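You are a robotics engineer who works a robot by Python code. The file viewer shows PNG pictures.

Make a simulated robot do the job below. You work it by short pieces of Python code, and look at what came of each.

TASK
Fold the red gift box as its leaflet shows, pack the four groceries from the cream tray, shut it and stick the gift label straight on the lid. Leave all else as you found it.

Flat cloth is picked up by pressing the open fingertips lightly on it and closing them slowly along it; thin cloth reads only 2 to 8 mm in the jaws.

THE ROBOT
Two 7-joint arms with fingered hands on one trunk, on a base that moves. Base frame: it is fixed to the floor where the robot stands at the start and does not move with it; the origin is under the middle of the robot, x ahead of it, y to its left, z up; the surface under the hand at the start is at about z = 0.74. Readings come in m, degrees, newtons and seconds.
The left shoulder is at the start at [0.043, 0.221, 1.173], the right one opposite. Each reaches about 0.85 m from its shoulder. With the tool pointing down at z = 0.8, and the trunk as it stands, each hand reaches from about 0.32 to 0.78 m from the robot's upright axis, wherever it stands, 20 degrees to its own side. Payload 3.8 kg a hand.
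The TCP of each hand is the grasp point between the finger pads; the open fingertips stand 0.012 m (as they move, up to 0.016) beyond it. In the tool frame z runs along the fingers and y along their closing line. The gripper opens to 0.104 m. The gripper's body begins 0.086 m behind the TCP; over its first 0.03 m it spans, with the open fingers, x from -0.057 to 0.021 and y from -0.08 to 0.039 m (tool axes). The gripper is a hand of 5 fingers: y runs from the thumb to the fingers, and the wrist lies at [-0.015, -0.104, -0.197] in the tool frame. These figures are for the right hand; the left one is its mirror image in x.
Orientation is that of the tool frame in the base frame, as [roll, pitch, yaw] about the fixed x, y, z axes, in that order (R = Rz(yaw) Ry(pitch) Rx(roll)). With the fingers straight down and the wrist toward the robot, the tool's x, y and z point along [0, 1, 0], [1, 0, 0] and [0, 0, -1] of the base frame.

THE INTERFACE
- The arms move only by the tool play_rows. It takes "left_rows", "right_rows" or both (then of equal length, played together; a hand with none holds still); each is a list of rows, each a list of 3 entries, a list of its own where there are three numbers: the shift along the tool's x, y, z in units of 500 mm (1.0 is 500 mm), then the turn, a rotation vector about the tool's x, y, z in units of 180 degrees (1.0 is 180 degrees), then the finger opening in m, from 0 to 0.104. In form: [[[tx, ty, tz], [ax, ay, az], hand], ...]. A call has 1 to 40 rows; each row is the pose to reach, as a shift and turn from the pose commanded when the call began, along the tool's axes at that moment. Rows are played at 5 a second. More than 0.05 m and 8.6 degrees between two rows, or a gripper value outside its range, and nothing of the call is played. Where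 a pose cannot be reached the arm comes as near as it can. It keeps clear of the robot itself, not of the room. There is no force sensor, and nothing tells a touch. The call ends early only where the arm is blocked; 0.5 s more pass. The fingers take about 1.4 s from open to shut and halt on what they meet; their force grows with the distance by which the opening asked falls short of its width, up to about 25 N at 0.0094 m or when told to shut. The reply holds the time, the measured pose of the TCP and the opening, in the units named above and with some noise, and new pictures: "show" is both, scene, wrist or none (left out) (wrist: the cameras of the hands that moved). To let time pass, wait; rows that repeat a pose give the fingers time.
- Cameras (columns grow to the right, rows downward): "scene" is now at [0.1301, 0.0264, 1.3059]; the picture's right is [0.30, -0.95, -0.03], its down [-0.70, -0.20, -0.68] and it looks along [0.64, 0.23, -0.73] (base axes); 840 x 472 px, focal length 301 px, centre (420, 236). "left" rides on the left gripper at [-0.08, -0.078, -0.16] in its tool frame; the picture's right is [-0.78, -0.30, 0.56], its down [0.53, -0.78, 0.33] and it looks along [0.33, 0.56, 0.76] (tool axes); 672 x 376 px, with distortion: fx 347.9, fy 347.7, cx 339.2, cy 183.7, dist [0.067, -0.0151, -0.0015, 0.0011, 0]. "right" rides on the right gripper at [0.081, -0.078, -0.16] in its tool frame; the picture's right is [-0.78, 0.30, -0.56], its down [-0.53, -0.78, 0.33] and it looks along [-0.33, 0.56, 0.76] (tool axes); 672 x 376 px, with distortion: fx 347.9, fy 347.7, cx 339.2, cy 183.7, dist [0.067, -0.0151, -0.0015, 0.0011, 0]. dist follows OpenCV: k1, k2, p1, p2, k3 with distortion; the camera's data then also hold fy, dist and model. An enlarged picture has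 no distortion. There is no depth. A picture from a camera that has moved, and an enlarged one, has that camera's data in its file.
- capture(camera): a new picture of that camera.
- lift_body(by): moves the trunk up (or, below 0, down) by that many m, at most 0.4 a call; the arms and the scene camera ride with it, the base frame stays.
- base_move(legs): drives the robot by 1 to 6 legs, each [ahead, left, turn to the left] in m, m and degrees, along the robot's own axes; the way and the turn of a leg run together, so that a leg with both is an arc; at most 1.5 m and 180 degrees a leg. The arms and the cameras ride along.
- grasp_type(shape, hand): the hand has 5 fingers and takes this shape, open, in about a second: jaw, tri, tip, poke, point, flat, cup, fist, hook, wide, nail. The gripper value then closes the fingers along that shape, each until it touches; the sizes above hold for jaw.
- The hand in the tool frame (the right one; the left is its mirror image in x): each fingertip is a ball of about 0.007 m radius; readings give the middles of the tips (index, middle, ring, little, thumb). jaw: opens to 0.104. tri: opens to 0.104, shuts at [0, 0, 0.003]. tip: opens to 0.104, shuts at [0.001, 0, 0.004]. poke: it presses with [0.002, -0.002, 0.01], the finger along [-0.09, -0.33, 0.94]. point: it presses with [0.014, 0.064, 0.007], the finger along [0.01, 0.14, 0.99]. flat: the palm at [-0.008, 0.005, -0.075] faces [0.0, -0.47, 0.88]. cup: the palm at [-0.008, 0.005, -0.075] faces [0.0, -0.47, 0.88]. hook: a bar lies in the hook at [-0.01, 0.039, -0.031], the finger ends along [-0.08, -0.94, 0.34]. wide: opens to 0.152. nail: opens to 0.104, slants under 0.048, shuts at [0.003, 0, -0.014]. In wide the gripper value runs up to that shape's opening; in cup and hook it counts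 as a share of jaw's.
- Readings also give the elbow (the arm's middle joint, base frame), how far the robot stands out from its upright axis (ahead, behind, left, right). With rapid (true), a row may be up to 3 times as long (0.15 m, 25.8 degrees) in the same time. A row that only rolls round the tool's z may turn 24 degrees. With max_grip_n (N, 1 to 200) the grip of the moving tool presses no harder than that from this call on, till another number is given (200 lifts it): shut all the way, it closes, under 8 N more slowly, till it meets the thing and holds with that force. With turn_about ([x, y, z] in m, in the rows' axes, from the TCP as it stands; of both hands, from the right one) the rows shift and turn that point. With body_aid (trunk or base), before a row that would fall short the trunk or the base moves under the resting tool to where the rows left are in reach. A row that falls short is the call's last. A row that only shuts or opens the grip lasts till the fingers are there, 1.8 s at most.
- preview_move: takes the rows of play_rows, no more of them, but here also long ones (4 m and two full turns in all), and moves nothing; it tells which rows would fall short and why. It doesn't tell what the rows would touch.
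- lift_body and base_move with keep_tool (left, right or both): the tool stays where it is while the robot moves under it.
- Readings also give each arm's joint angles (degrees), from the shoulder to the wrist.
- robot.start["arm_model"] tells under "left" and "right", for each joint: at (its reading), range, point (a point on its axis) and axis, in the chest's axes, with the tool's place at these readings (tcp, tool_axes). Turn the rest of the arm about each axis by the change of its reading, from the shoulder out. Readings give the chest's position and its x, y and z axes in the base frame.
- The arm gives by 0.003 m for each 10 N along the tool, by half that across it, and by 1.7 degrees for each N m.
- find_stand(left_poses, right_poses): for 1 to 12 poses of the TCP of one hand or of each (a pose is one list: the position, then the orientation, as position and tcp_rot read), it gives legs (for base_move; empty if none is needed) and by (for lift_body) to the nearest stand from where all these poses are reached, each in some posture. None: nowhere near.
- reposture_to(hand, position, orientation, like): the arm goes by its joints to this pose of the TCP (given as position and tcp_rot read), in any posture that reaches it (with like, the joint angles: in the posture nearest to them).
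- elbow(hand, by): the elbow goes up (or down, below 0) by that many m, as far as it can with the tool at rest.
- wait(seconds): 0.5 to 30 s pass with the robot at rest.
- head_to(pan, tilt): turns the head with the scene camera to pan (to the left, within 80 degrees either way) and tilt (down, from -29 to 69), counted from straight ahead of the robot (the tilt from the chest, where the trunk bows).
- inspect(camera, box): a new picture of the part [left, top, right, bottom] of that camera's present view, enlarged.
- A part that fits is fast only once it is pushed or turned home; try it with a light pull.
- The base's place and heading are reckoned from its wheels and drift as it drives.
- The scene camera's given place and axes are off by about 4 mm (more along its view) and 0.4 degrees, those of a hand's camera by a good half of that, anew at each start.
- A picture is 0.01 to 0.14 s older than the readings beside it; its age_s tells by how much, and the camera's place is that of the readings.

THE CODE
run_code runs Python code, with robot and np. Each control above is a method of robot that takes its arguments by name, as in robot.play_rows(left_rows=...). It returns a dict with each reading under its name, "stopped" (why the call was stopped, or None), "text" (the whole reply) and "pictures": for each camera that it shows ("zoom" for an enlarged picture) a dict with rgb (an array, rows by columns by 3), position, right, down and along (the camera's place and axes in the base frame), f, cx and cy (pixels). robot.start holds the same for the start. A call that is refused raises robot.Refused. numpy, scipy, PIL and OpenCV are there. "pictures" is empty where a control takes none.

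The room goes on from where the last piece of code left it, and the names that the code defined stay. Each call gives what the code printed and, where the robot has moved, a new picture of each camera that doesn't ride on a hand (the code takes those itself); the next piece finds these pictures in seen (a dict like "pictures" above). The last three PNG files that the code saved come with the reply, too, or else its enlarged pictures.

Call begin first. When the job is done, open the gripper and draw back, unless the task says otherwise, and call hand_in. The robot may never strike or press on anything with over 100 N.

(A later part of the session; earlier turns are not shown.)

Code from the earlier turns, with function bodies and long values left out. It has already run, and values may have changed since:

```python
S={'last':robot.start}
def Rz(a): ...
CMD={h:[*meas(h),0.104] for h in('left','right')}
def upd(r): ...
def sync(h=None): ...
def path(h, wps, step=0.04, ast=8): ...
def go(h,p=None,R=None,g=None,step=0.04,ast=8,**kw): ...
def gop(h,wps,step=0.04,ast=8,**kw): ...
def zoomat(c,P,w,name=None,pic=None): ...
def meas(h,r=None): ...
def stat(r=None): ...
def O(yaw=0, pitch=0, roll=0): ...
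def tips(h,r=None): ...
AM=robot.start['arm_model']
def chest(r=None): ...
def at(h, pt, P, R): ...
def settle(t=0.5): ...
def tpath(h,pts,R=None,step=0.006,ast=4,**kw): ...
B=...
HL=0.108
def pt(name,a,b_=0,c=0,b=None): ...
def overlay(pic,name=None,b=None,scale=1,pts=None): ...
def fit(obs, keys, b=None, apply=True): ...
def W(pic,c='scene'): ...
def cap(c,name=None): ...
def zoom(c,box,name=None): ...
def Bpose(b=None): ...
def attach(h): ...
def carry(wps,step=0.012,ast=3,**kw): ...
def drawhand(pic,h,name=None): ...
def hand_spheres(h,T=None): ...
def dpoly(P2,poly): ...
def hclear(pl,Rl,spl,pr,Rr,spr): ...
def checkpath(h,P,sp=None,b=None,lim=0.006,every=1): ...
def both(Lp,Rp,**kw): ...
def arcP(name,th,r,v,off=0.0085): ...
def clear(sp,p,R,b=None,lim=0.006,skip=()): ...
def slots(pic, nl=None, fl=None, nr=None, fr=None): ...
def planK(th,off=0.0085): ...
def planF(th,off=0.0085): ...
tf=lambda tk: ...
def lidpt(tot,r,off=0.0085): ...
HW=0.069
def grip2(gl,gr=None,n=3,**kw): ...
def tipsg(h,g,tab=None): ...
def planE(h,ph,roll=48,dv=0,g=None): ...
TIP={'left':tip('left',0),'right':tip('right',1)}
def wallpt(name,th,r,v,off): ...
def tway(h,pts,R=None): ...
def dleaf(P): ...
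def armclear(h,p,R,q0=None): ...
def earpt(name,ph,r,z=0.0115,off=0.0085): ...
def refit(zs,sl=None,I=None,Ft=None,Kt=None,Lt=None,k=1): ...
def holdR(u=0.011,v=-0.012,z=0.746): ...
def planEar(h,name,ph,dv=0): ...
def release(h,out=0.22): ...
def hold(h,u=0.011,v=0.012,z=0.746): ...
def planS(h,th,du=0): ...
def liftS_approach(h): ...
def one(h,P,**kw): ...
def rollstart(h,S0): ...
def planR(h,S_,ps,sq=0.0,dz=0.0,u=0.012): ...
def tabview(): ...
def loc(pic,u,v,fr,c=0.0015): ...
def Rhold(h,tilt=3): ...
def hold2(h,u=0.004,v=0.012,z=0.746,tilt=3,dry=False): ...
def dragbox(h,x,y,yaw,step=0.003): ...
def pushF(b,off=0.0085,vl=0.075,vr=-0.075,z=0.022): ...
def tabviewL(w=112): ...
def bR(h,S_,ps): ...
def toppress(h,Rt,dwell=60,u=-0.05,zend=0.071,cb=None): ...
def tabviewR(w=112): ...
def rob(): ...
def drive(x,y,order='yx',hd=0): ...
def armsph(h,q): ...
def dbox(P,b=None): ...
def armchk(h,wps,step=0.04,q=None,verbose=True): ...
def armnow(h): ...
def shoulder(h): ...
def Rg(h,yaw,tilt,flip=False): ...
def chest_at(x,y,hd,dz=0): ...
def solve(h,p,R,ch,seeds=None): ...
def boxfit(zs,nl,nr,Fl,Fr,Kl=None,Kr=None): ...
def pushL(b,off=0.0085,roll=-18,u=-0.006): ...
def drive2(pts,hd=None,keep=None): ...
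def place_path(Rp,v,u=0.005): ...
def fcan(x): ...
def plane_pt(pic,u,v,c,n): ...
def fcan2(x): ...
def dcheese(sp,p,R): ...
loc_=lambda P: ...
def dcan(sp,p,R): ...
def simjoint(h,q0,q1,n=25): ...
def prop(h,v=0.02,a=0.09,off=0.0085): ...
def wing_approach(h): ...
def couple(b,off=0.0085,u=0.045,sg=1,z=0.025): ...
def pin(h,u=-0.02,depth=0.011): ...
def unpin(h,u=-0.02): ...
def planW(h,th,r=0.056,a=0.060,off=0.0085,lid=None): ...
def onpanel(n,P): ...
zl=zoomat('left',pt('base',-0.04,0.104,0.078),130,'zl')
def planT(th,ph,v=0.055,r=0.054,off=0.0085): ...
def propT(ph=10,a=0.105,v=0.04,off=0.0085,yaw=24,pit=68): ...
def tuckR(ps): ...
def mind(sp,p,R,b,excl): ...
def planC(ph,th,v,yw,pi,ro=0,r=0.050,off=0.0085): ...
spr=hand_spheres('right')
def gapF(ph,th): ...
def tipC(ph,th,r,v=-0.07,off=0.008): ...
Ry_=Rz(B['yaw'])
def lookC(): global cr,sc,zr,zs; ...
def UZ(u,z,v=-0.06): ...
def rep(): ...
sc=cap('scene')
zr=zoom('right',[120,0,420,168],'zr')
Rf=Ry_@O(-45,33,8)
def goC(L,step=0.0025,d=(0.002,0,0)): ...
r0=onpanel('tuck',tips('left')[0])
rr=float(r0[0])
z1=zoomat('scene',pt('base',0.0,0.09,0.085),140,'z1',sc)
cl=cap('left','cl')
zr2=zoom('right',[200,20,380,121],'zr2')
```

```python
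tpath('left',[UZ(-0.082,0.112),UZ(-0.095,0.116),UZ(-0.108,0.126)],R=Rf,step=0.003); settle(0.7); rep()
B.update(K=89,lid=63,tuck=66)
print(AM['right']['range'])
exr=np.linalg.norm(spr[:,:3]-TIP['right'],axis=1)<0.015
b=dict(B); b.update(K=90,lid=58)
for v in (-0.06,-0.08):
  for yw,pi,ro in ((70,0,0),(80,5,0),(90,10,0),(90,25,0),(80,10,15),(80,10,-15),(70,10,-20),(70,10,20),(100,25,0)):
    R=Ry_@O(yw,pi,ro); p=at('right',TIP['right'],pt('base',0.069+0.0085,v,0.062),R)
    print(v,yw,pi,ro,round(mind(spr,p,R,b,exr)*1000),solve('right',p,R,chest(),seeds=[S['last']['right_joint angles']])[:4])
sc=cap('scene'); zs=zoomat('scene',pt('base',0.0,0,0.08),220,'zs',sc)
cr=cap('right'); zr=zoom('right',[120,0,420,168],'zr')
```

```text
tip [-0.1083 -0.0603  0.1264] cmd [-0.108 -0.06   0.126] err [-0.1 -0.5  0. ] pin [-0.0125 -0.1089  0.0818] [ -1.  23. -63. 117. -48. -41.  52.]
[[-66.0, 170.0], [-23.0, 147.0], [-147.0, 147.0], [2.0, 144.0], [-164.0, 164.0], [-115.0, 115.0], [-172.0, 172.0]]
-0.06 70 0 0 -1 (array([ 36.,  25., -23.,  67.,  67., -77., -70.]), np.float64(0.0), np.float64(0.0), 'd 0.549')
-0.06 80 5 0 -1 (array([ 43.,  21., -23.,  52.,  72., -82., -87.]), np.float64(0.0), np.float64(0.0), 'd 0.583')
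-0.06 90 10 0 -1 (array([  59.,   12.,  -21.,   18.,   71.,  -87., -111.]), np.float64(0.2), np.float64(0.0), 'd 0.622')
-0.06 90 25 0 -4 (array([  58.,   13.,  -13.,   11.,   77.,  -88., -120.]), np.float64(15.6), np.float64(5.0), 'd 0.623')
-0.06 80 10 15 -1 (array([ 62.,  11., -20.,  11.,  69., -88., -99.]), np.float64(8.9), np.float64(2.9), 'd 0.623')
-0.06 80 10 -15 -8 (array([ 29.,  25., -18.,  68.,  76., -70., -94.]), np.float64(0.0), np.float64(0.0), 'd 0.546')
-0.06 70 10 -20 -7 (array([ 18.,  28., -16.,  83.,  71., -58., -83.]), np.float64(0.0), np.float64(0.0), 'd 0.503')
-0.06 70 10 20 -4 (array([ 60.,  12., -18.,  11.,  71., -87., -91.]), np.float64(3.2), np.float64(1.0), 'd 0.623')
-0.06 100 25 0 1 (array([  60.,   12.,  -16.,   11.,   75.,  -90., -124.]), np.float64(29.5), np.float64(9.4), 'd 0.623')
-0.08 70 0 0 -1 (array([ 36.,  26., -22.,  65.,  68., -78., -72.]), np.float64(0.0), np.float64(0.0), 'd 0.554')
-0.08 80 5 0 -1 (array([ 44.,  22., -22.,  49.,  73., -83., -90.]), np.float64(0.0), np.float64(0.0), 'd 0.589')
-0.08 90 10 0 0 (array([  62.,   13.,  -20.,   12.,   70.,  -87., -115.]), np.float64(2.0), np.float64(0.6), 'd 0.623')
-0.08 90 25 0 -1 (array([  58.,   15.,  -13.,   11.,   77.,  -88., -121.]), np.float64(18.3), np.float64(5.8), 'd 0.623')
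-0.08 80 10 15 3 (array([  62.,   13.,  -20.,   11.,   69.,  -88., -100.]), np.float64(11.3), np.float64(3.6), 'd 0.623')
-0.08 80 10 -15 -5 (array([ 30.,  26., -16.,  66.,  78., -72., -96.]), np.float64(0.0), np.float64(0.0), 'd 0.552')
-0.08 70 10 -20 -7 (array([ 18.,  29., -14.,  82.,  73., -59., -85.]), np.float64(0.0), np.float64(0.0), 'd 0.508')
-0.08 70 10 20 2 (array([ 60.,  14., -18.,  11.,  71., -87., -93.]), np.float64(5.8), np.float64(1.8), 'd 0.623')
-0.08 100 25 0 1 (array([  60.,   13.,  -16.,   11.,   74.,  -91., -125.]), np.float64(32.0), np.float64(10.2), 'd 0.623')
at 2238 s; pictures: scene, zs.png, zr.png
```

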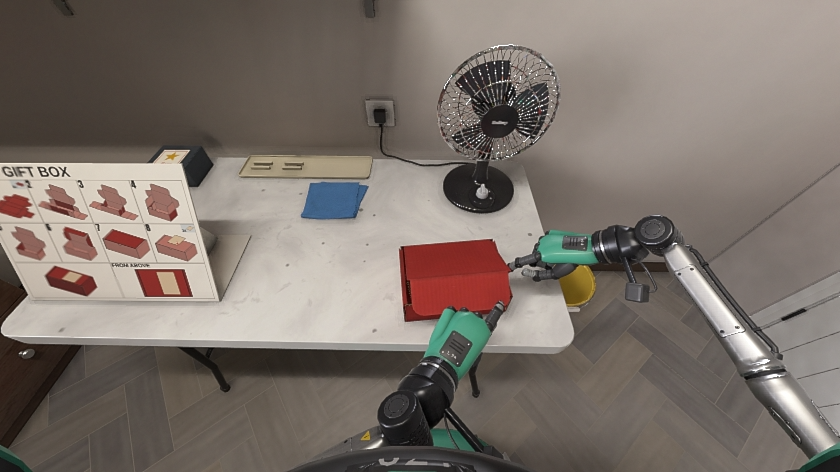

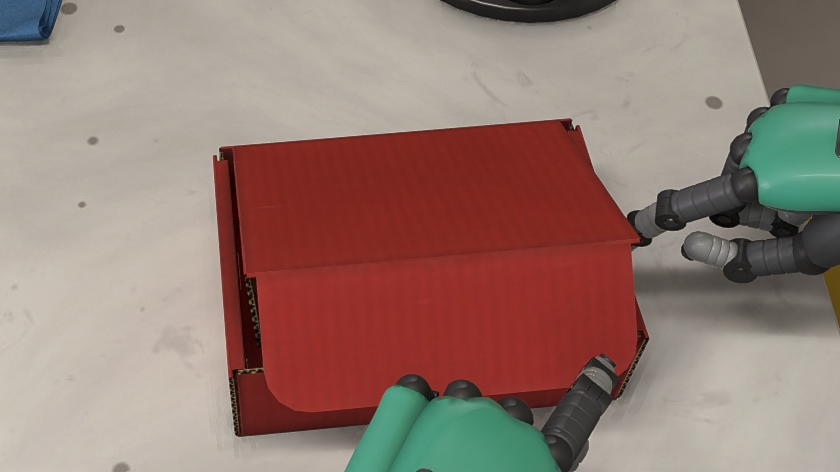

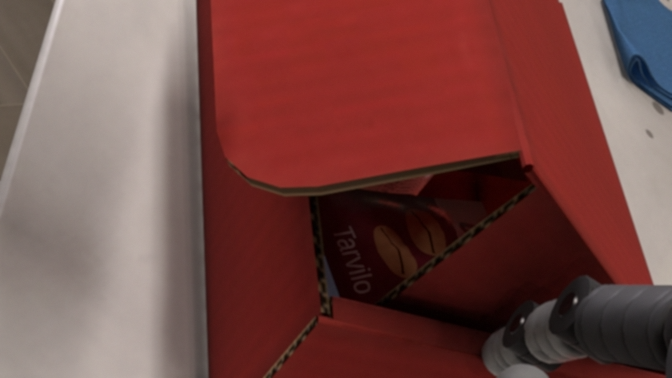

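```python
fit([(zs,233,147,'lid',0,0.097),(zs,561,120,'lid',0,-0.097),(zs,246,274,'lid',0.135,0.097),(zs,639,240,'lid',0.135,-0.097),(zr,521,155,'tuck',0,-0.092),(zr,325,191,'tuck',0.047,-0.092),(zr,220,135,'tuck',0.068,-0.07)],['K','lid','tuck'])
p,R,_=CMD['right']
gop('right',[(p+[0,-0.001,0.016],R),(p+[0,-0.012,0.03],R)],step=0.005); settle(); sync('right')
Rb_=Ry_@O(80,3,0)
def KB(off,v=-0.066,a=0.062): return pt('K',a,v,-off)
L=[(pt('base',0.03,-0.135,0.11),Ry_@O(70,5)),(pt('base',0.095,-0.125,0.10),Rb_),(KB(0.022),Rb_),(KB(0.011),Rb_)]
w=tway('right',L); checkpath('right',path('right',w,0.01,5),lim=0.007); armchk('right',w,step=0.01)
tpath('right',L[:3],step=0.012,ast=5); settle(); sync('right')
tpath('right',L[3:],step=0.003); settle(); stat(); print(onpanel('K',tips('right')[0]))
sc=cap('scene'); zs=zoomat('scene',pt('base',0.0,0,0.08),220,'zs',sc); overlay(zs,'ov')
cr=cap('right','cr')
```

```text
{'K': 83.4055, 'lid': 71.3592, 'tuck': 65.3183} resid mm [2.5 1.6 3.1 0.7 1.6 1.  0.7]
right 21 [ 0.604 -0.443  0.798] ['K:thumb 6', 'lid:thumbTip 6']
right 22 [ 0.598 -0.444  0.798] ['K:thumbTip 4', 'lid:thumbTip 3', 'WR:thumbTip 5', 'SR:thumb 7']
right 23 [ 0.593 -0.444  0.799] ['K:index 0', 'lid:index 1', 'WR:thumbTip 3', 'SR:thumb 4', 'PR:thumb 5']
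ikerr 0.0  leaf arm 702 hand 560  box arm 154 hand 0 q [ 46.  21. -26.  49.  73. -81. -87.] elb [ 0.27 -0.56  1.04]
left [ 0.3584 -0.3442  0.8353] [  7.5 -32.9 -40. ] g 0.0001 err mm [-0.1  0.7 -0.3] ang 0.5 J [-1.2, 23.3, -63.4, 116.7, -47.8, -40.7, 52.1] elb [0.07 0.08 0.95]
right [ 0.5915 -0.4443  0.8007] [ 0.1 -2.9 84.7] g 0.0 err mm [-1.4  0.   1.6] ang 0.3 J [45.9, 21.0, -25.8, 49.0, 72.3, -81.4, -86.9] elb [ 0.27 -0.55  1.04]
t 2246.8 stopped None chest [ 0.036 -0.235  1.234]
[ 0.0636 -0.0654 -0.0092]
at 2247 s; pictures: scene, zs.png, ov.png, cr.png
```

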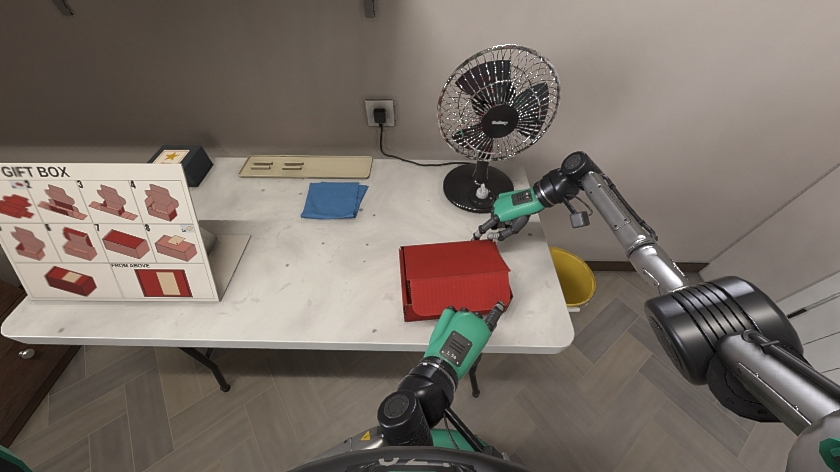

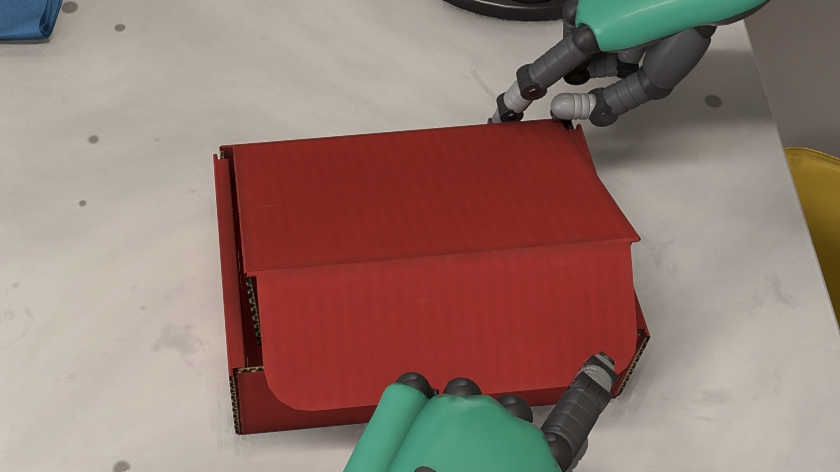

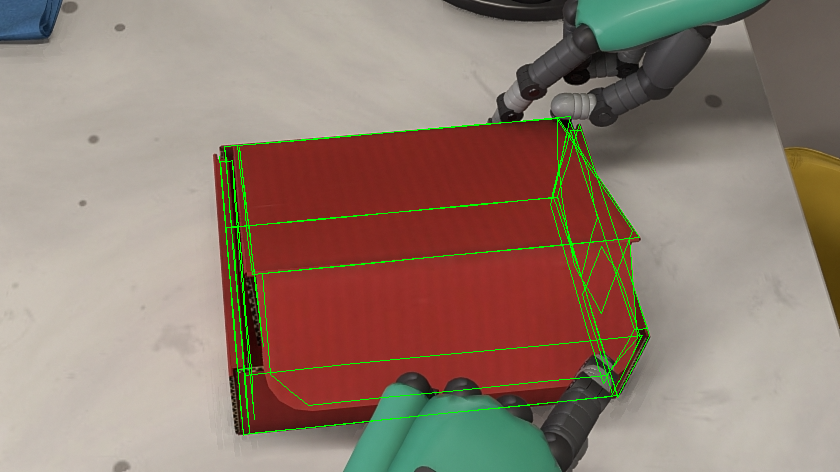

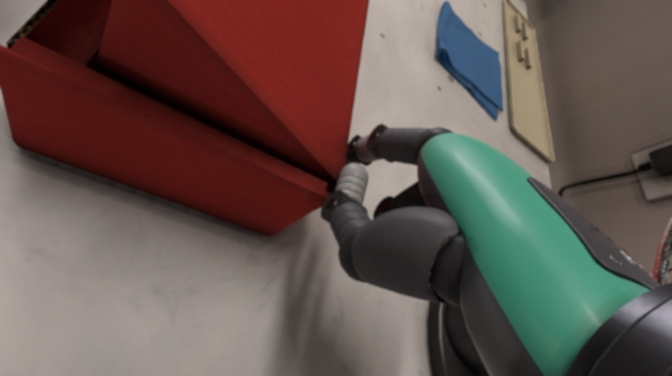

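```python
def edge(ph,th):
    b=dict(B); b.update(lid=ph,tuck=th); return np.round(loc_(pt('tuck',0.069,0,-0.0015,b=b))[[0,2]],4),np.round(loc_(pt('tuck',0.069,0,0.0015,b=b))[[0,2]],4)
for ph,th in ((71.4,65.3),(78,69),(81,74),(79,80),(75,85),(70,89),(67,92),(66,97),(67,101),(69,101),(74,98)):
    print(ph,th,edge(ph,th),np.round(np.array(gapF(ph,th))*1000,1),np.round(loc_(tipC(ph,th,0.048,-0.06)),4))
tpath('left',[(tipC(71.4,65.3,0.057,-0.06,0.016),Rf),(tipC(71.4,65.3,0.057,-0.06,0.009),Rf)],step=0.003); settle(); rep()
goC([(78,69,0.056),(81,74,0.055),(79,80,0.053),(75,85,0.051)],d=(0.002,0,-0.001))
def lookL():
    global sc,zs,cl,zl
    sc=cap('scene'); zs=zoomat('scene',pt('base',0.0,0,0.08),220,'zs',sc)
    cl=cap('left'); zl=zoom('left',[230,60,510,217],'zl'); overlay(zl,'ovl',scale=1.5); overlay(zs,'ov')
lookL()
```

```text
71.4 65.3 (array([-0.0974,  0.0882]), array([-0.0954,  0.0859])) [24.4 57. ] [-0.0855 -0.06    0.1067]
78 69 (array([-0.0945,  0.065 ]), array([-0.0922,  0.0631])) [ 9.2 46. ] [-0.0861 -0.06    0.0853]
81 74 (array([-0.0889,  0.0525]), array([-0.0863,  0.051 ])) [ 0.9 40.2] [-0.0834 -0.06    0.0738]
79 80 (array([-0.0834,  0.0546]), array([-0.0808,  0.0532])) [-1.  44.9] [-0.0794 -0.06    0.0762]
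75 85 (array([-0.0792,  0.0628]), array([-0.0765,  0.0614])) [-0.7 54.2] [-0.0756 -0.06    0.0845]
70 89 (array([-0.0755,  0.074 ]), array([-0.0728,  0.0726])) [ 1.  65.8] [-0.0715 -0.06    0.0957]
67 92 (array([-0.0722,  0.0802]), array([-0.0695,  0.0788])) [ 0.9 72.8] [-0.0682 -0.06    0.1018]
66 97 (array([-0.0667,  0.0801]), array([-0.064 ,  0.0789])) [-4.4 75.2] [-0.0643 -0.06    0.1019]
67 101 (array([-0.0623,  0.0758]), array([-0.0595,  0.0748])) [-10.5  72.3] [-0.0618 -0.06    0.0977]
69 101 (array([-0.0623,  0.0709]), array([-0.0594,  0.07  ])) [-12.   67.4] [-0.0625 -0.06    0.0929]
74 98 (array([-0.0649,  0.0596]), array([-0.062 ,  0.0588])) [-12.3  55.5] [-0.0659 -0.06    0.0816]
tip [-0.0938 -0.0598  0.1023] cmd [-0.093  -0.06    0.1017] err [-0.7  0.1  0.1] pin [ 0.0855 -0.0653  0.0621] [ -1.  22. -62. 111. -50. -37.  55.]
tip [-0.0756 -0.0609  0.0821] cmd [-0.075  -0.06    0.0808] err [-0.3 -0.8  0.8] pin [ 0.0861 -0.0635  0.0624] [  1.  21. -60. 106. -51. -33.  58.]
want [-0.077  -0.06    0.0818]
at 2256 s; pictures: scene, zl.png, ovl.png, ov.png
```

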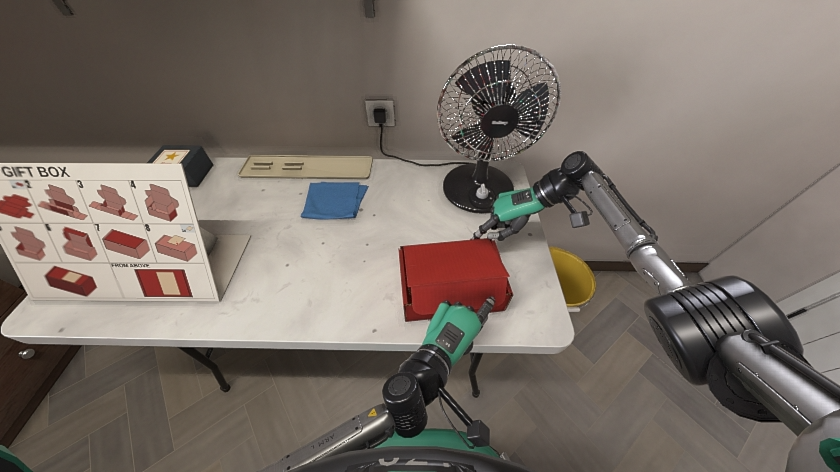

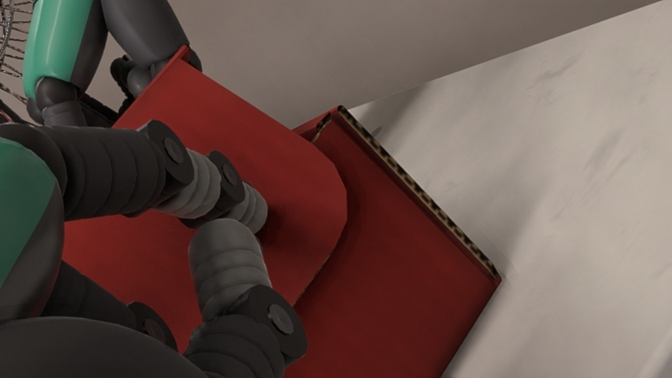

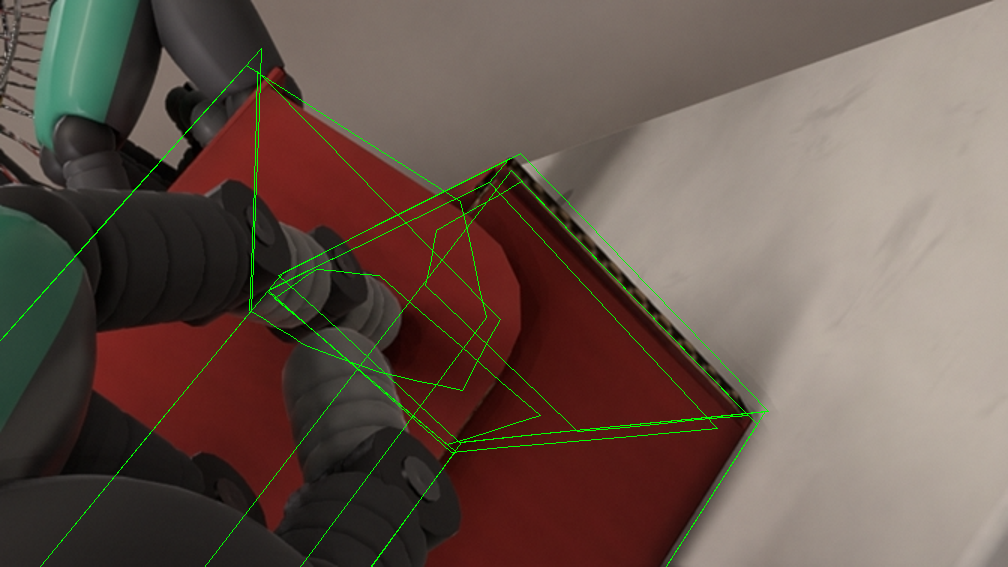

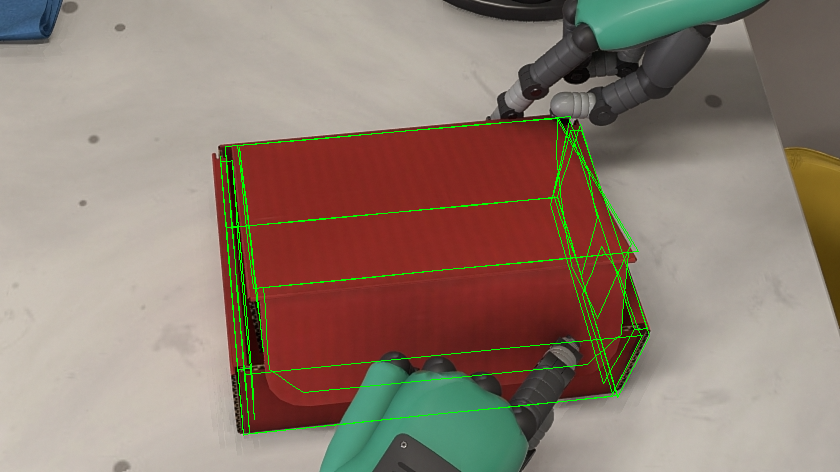

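```python
def fitall(o_box,o_lid):
    fit(o_box,['x','y','yaw']); fit(o_lid,['K','lid','tuck'])
fitall([(zs,239,433,'base',-HW-0.0015,HL+0.0015),(zs,617,394,'base',-HW-0.0015,-HL-0.0015),(zs,649,330,'SR',0.0765,-0.0705),(zs,213,154,'SL',0.0765,-0.0705),(zl,501,280,'base',-HW-0.0015,-HL-0.0015),(zl,341,105,'SR',0.0765,-0.0705)],
 [(zs,232,146,'lid',0,0.097),(zs,560,115,'lid',0,-0.097),(zs,248,298,'lid',0.135,0.097),(zs,636,260,'lid',0.135,-0.097),(zl,186,45,'lid',0.135,-0.097),(zl,346,205,'tuck',0.068,-0.072),(zs,312,405,'tuck',0.068,0.07)])
r0=onpanel('tuck',tips('left')[0]); print(r0,edge(B['lid'],B['tuck']),onpanel('K',tips('right')[0]))
Ry_=Rz(B['yaw'])
```

```text
{'x': 0.4954, 'y': -0.3194, 'yaw': 5.0182} resid mm [1.1 0.9 1.7 1.2 2.2 1.1]
{'K': 85.1228, 'lid': 75.2055, 'tuck': 74.8186} resid mm [0.8 4.1 1.3 1.3 1.3 5.  3.5]
[ 0.0469 -0.0624 -0.0012] (array([-0.0915,  0.0641]), array([-0.089 ,  0.0624])) [ 0.0634 -0.0665 -0.0087]
at 2256 s; pictures: none, as the robot has not moved
```

```python
print(np.round(loc_(tips('left')[0]),4))
tpath('left',[UZ(-0.073,0.092,-0.062),UZ(-0.069,0.102,-0.062),UZ(-0.066,0.108,-0.062)],step=0.0025); settle(); rep()
B.update(lid=65,tuck=94); lookL()
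```

```text
[-0.0786 -0.0624  0.0821]
tip [-0.0671 -0.0628  0.1088] cmd [-0.066 -0.062  0.108] err [-1.  -0.8 -0.4] pin [ 0.0831 -0.0676  0.0621] [  4.  22. -61. 110. -44. -36.  53.]
at 2259 s; pictures: scene, zl.png, ovl.png, ov.png
```

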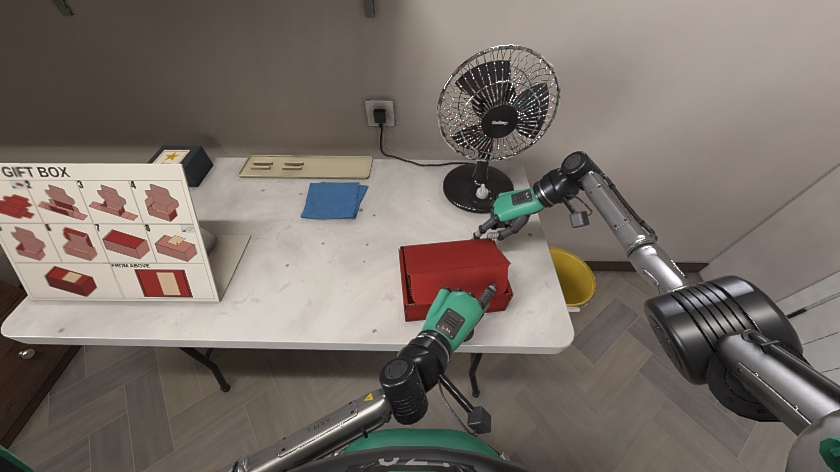

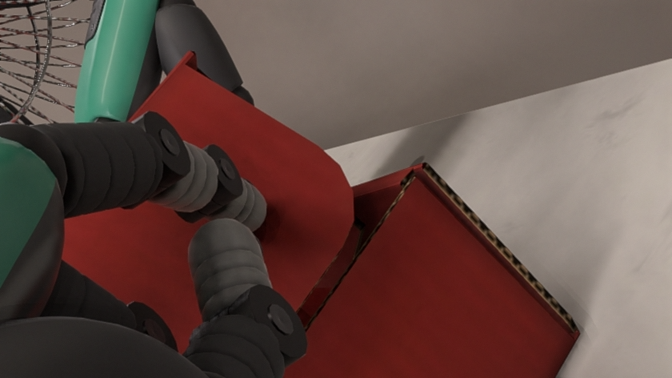

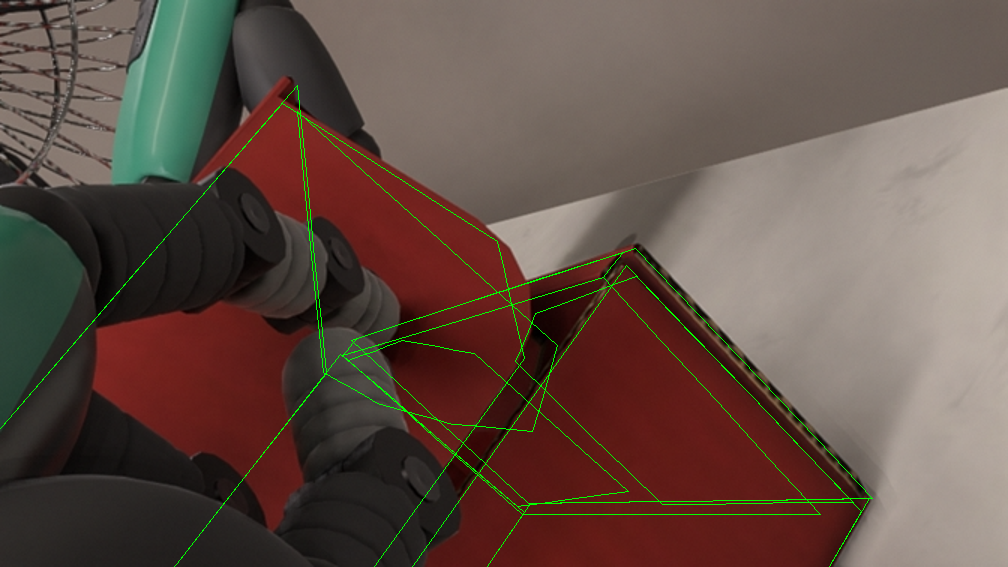

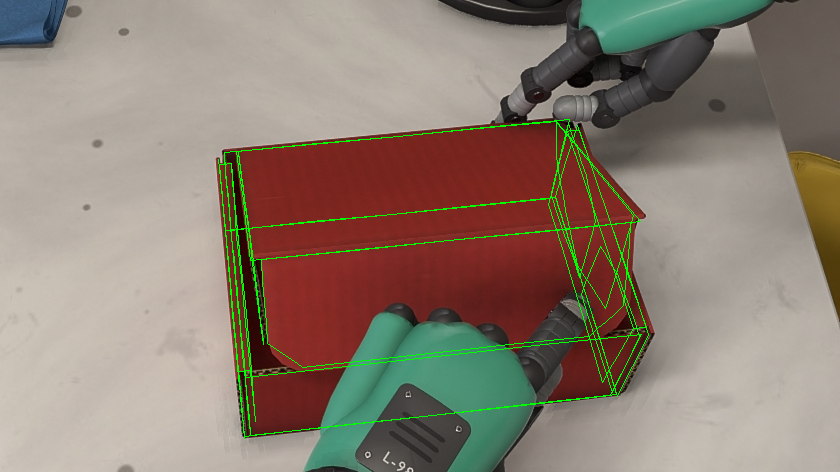

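```python
tpath('left',[UZ(-0.0585,0.106,-0.062),UZ(-0.0585,0.102,-0.062),UZ(-0.0595,0.097,-0.062)],step=0.002); settle(); rep()
B.update(lid=66,tuck=102); lookL()
```

```text
tip [-0.0603 -0.063   0.0969] cmd [-0.0595 -0.062   0.097 ] err [-1.1 -0.7 -0.5] pin [ 0.0828 -0.0678  0.0617] [  4.  22. -60. 107. -45. -34.  55.]
at 2262 s; pictures: scene, zl.png, ovl.png, ov.png
```

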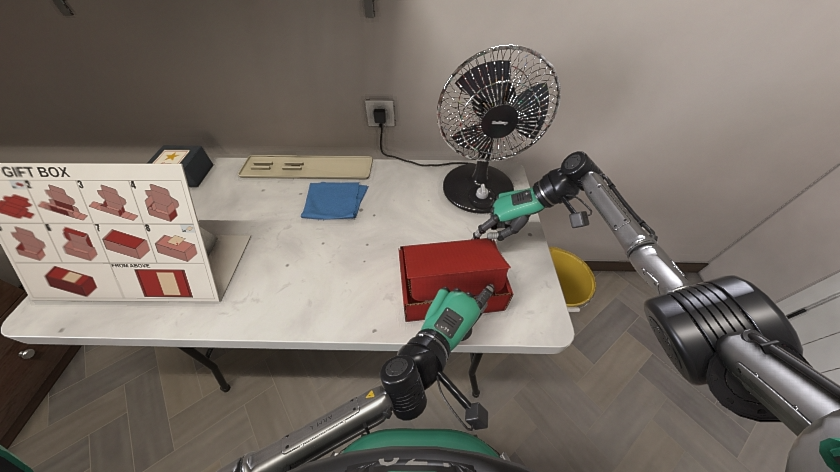

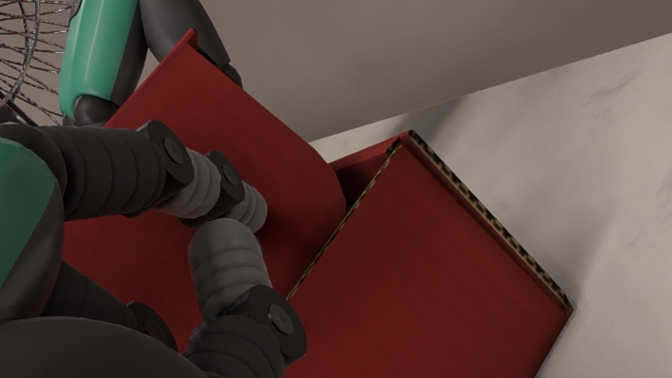

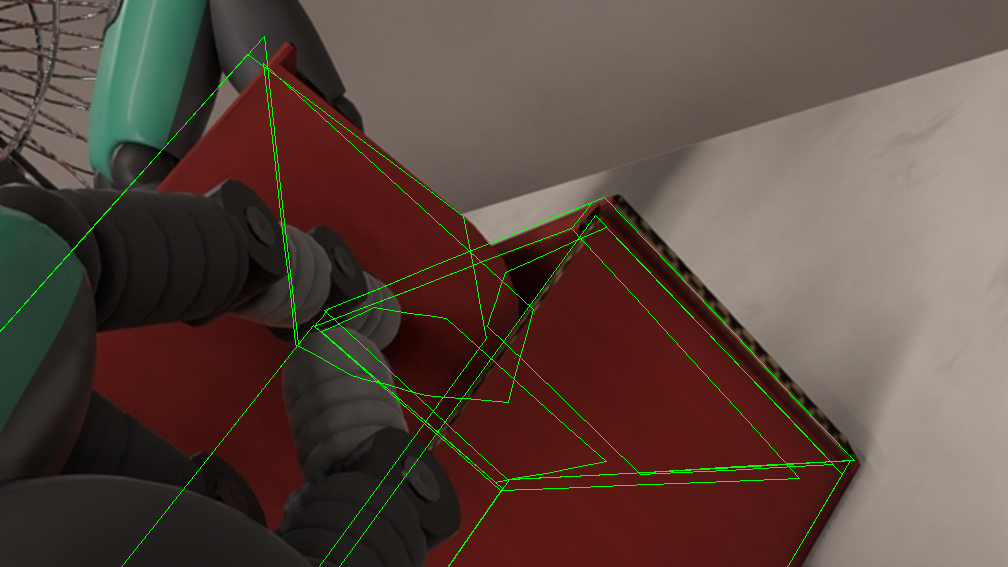

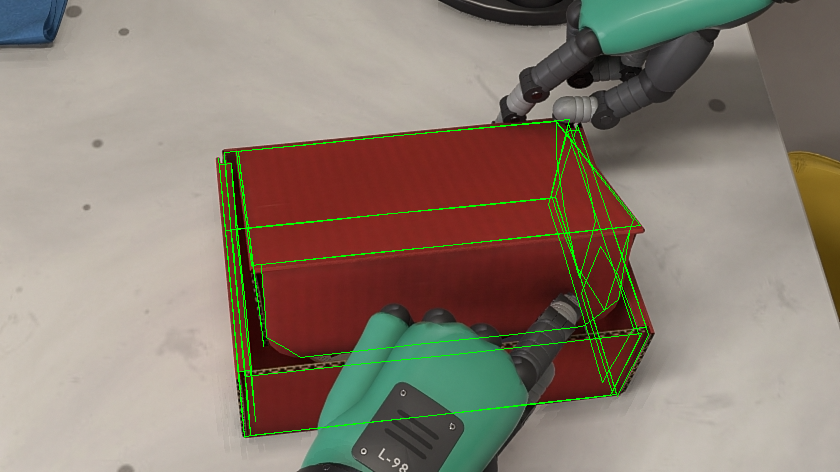

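```python
tpath('left',[UZ(-0.062,0.090,-0.062),UZ(-0.0645,0.085,-0.062)],step=0.002); settle(); rep()
tpath('left',[UZ(-0.072,0.0855,-0.062),UZ(-0.085,0.090,-0.062),UZ(-0.10,0.11,-0.062)],step=0.003); settle(); rep()
B.update(lid=73,tuck=95); lookL()
```

```text
tip [-0.0654 -0.0626  0.0835] cmd [-0.0645 -0.062   0.085 ] err [-0.7 -1.1 -1. ] pin [ 0.085  -0.0679  0.0613] [  3.  21. -60. 105. -48. -33.  57.]
tip [-0.1013 -0.0639  0.1086] cmd [-0.1   -0.062  0.11 ] err [-1.2 -2.4 -0.7] pin [ 0.0849 -0.069   0.0615] [ -0.  22. -62. 113. -49. -38.  54.]
at 2269 s; pictures: scene, zl.png, ovl.png, ov.png
```

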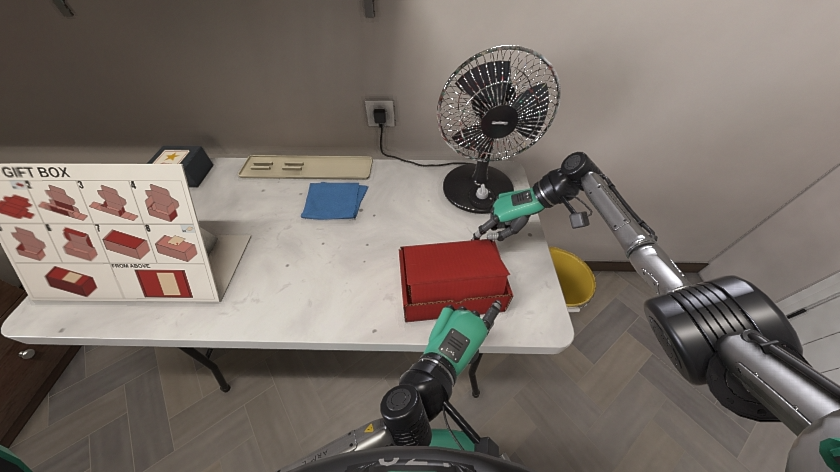

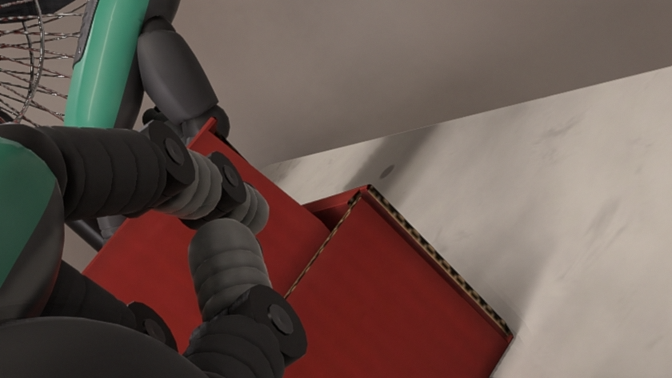

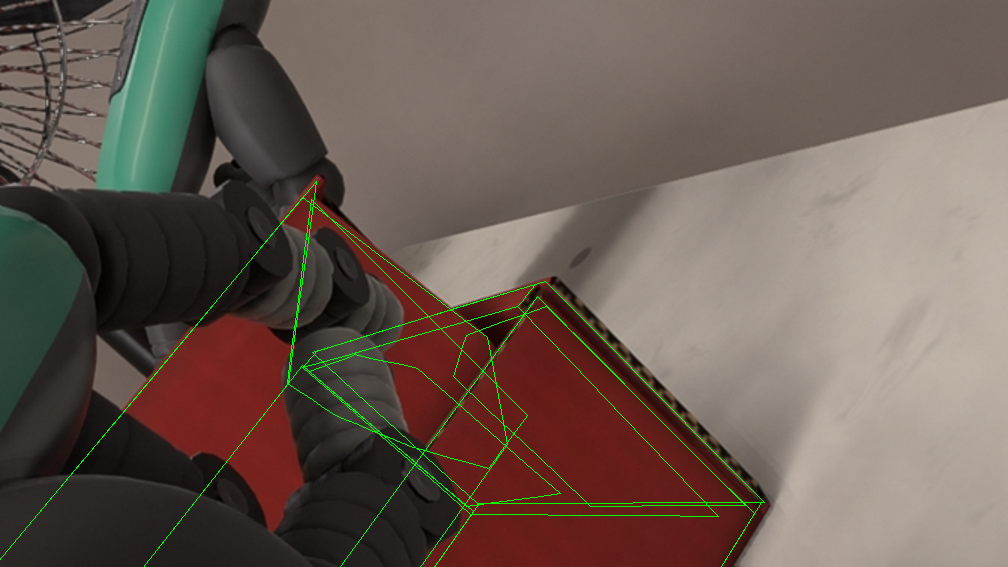

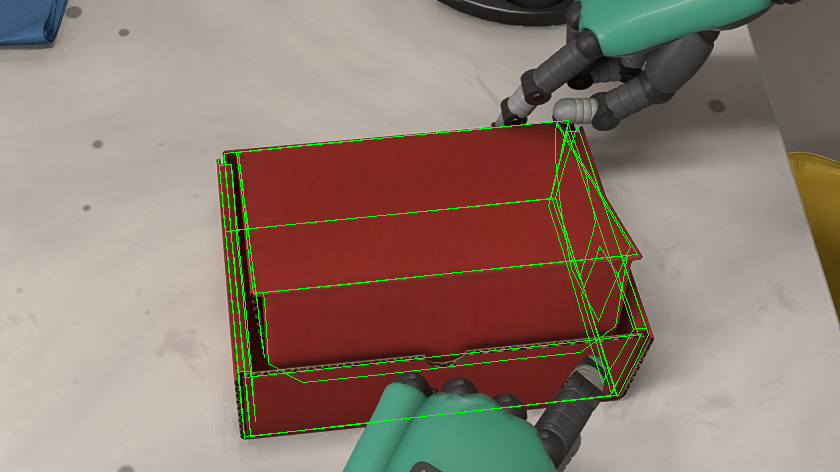

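```python
Rl_=Ry_@O(-50,15,0)
def tipLid(ph,off=0.0085,a=0.118,v=-0.01):
    b=dict(B); b['lid']=ph; return pt('lid',a,v,-off,b=b)
L=[(UZ(-0.09,0.15,-0.04),Ry_@O(-48,25,4)),(tipLid(73,0.028),Rl_),(tipLid(73,0.011),Rl_)]
w=tway('left',L); checkpath('left',path('left',w,0.01,5),lim=0.005)
tpath('left',L[:2],step=0.012,ast=5); settle(); sync('left'); tpath('left',L[2:],step=0.004)
tpath('left',[tipLid(ph) for ph in (76,80,84,88)],step=0.003); settle(); rep()
B.update(lid=88,tuck=92); lookL()
```

```text
left 15 [ 0.433 -0.28   0.855] ['lid:indexTip 2']
tip [-0.041  -0.0105  0.0971] cmd [-0.0408 -0.01    0.0973] err [-0.4 -0.4 -0.3] pin [ 0.0849 -0.069   0.0615] [ 20.  36. -60. 117.   9. -45.  30.]
at 2277 s; pictures: scene, zl.png, ovl.png, ov.png
```

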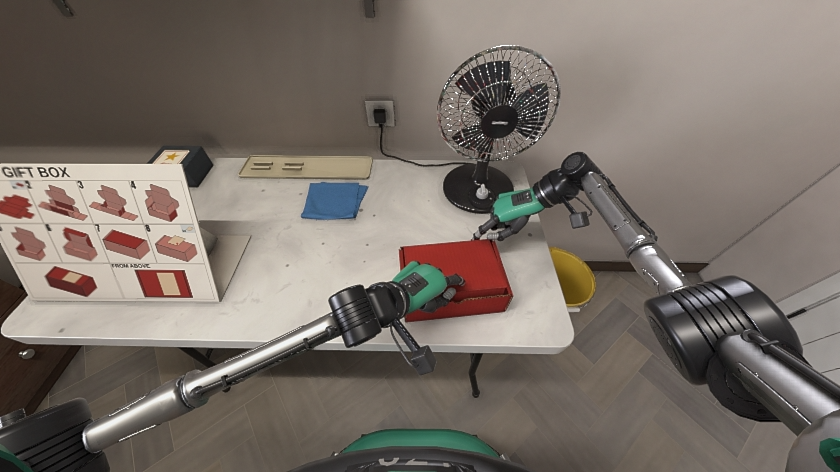

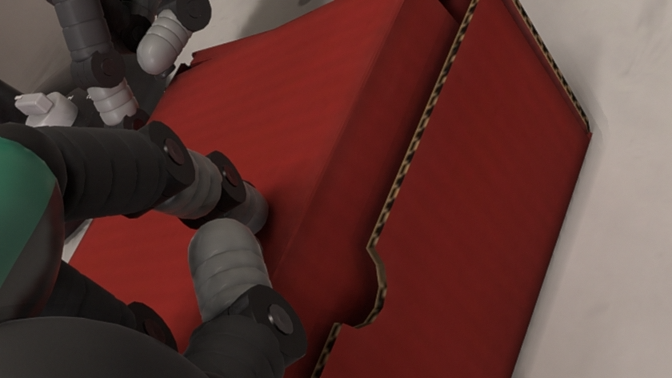

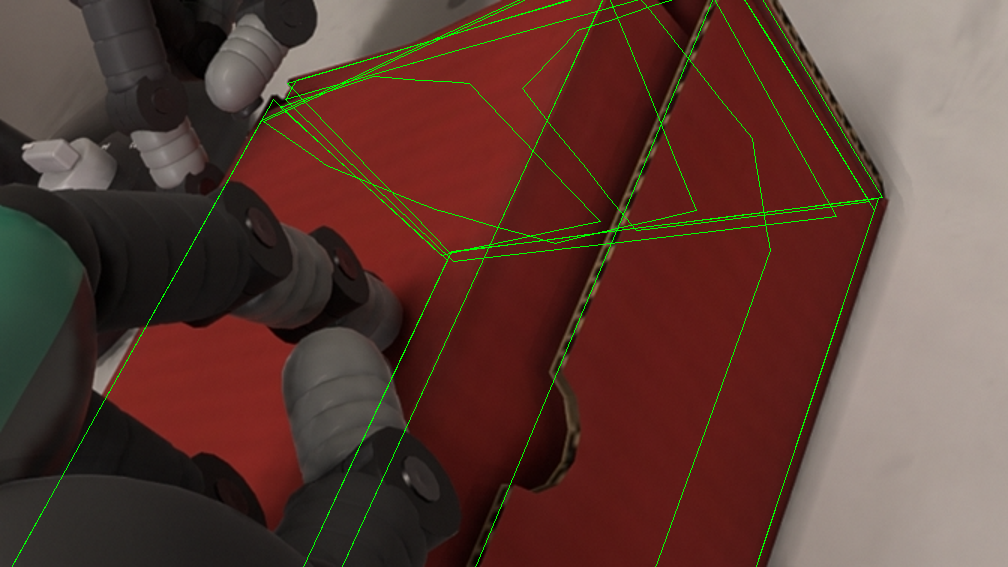

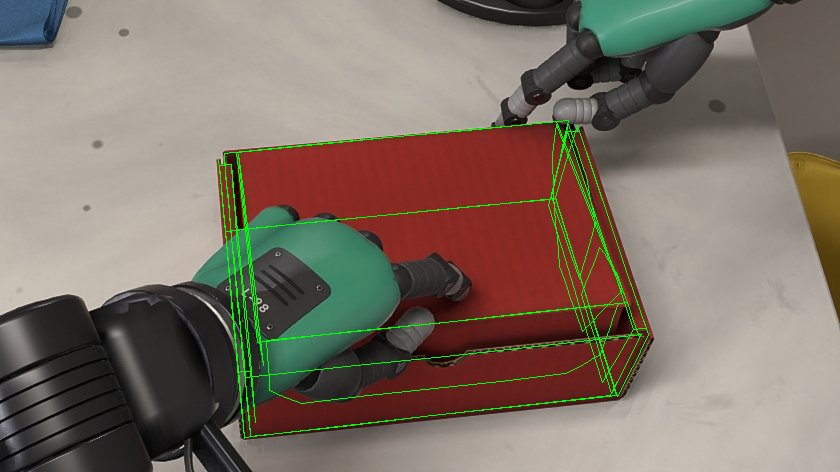

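```python
tpath('left',[tipLid(ph) for ph in (91,94,96)],step=0.002); settle(1.0); rep()
B.update(lid=95.5,tuck=85)
tpath('left',[tipLid(95,0.015),tipLid(95,0.035)],step=0.003); settle()
tpath('left',[(UZ(-0.10,0.11,-0.04),Ry_@O(-47,28,5)),(UZ(-0.105,0.06,-0.064),Rf)],step=0.01); settle(); rep()
lookL(); cr=cap('right','cr')
```

```text
tip [-0.0436 -0.0089  0.0801] cmd [-0.0428 -0.01    0.0809] err [-1.1  0.7 -0.3] pin [ 0.0849 -0.069   0.0615] [ 20.  35. -62. 115.   7. -43.  31.]
tip [-0.1064 -0.0635  0.0578] cmd [-0.105 -0.064  0.06 ] err [-1.7  0.5 -1.3] pin [ 0.0848 -0.0691  0.0615] [ -8.  17. -56. 104. -60. -28.  59.]
at 2288 s; pictures: scene, ovl.png, ov.png, cr.png
```

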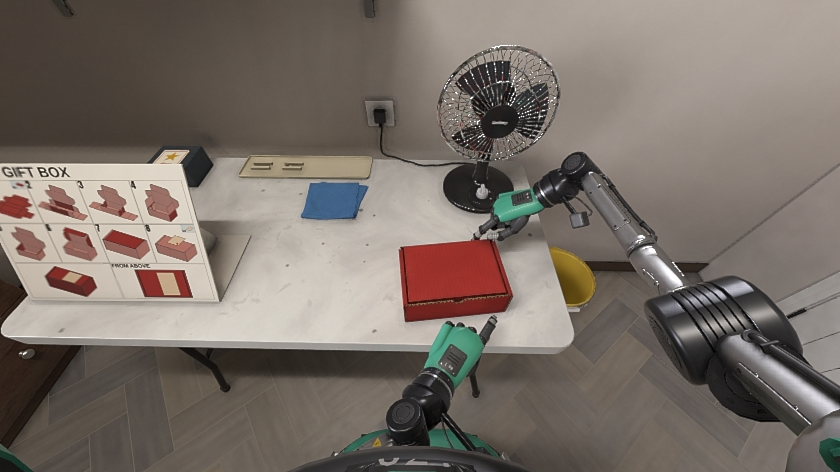

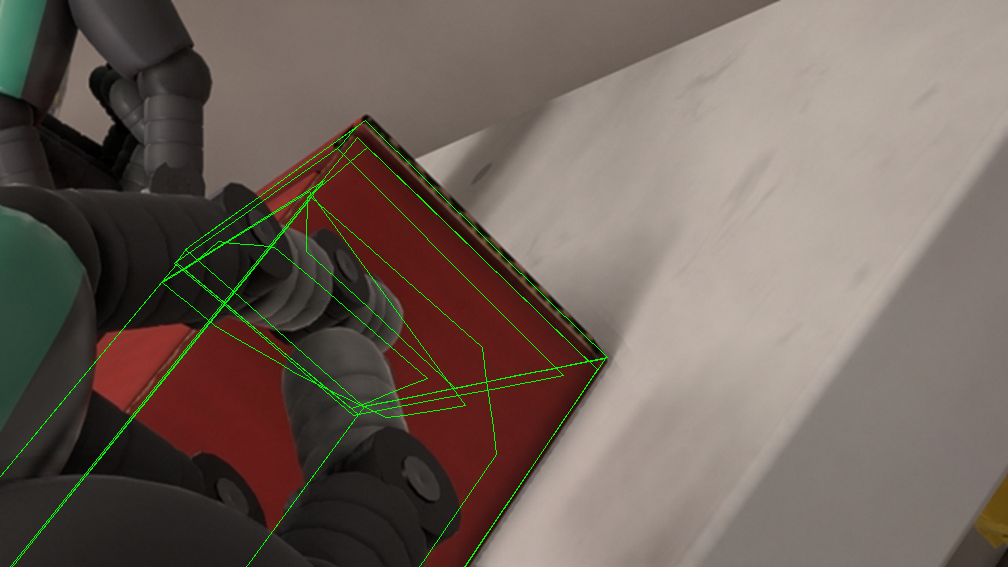

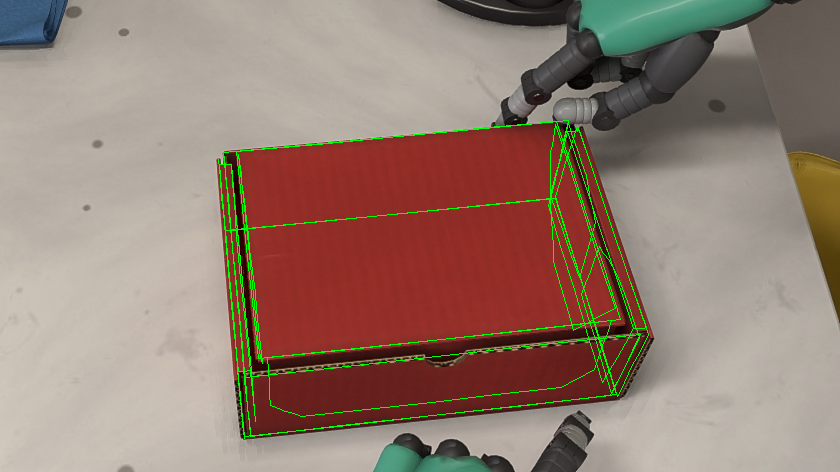

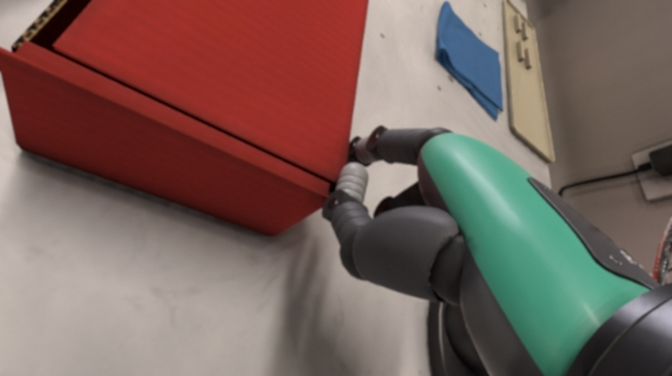

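```python
sync('left')
tpath('left',[UZ(-0.083,0.055,-0.068),UZ(-0.0785,0.055,-0.068)],step=0.003); settle(); rep()
sync('right'); p,R,_=CMD['right']; ux=Rz(B['yaw'])[:,0]
for d in (0.005,0.009):
    go('right',p-ux*d,R,step=0.002); settle(); rep(); print('right err',np.round((meas('right')[0]-CMD['right'][0])*1000,1))
sc=cap('scene'); zs=zoomat('scene',pt('base',0.0,0,0.08),220,'zs',sc); cr=cap('right','cr')
```

```text
tip [-0.0778 -0.0675  0.0545] cmd [-0.0785 -0.068   0.055 ] err [ 0.4  0.4 -0. ] pin [ 0.0848 -0.069   0.0615] [ -4.  16. -55. 100. -56. -27.  57.]
tip [-0.0781 -0.0673  0.0544] cmd [-0.0785 -0.068   0.055 ] err [ 0.1  0.6 -0.2] pin [ 0.078  -0.0687  0.0625] [ -4.  16. -55. 100. -56. -27.  57.]
right err [-0.9 -0.9 -0.1]
tip [-0.0795 -0.0679  0.0554] cmd [-0.0785 -0.068   0.055 ] err [-1.2 -0.   1. ] pin [ 0.0748 -0.067   0.0606] [ -4.  16. -55. 100. -56. -27.  57.]
right err [-1.1  1.7 -1.1]
at 2294 s; pictures: scene, zs.png, cr.png
```

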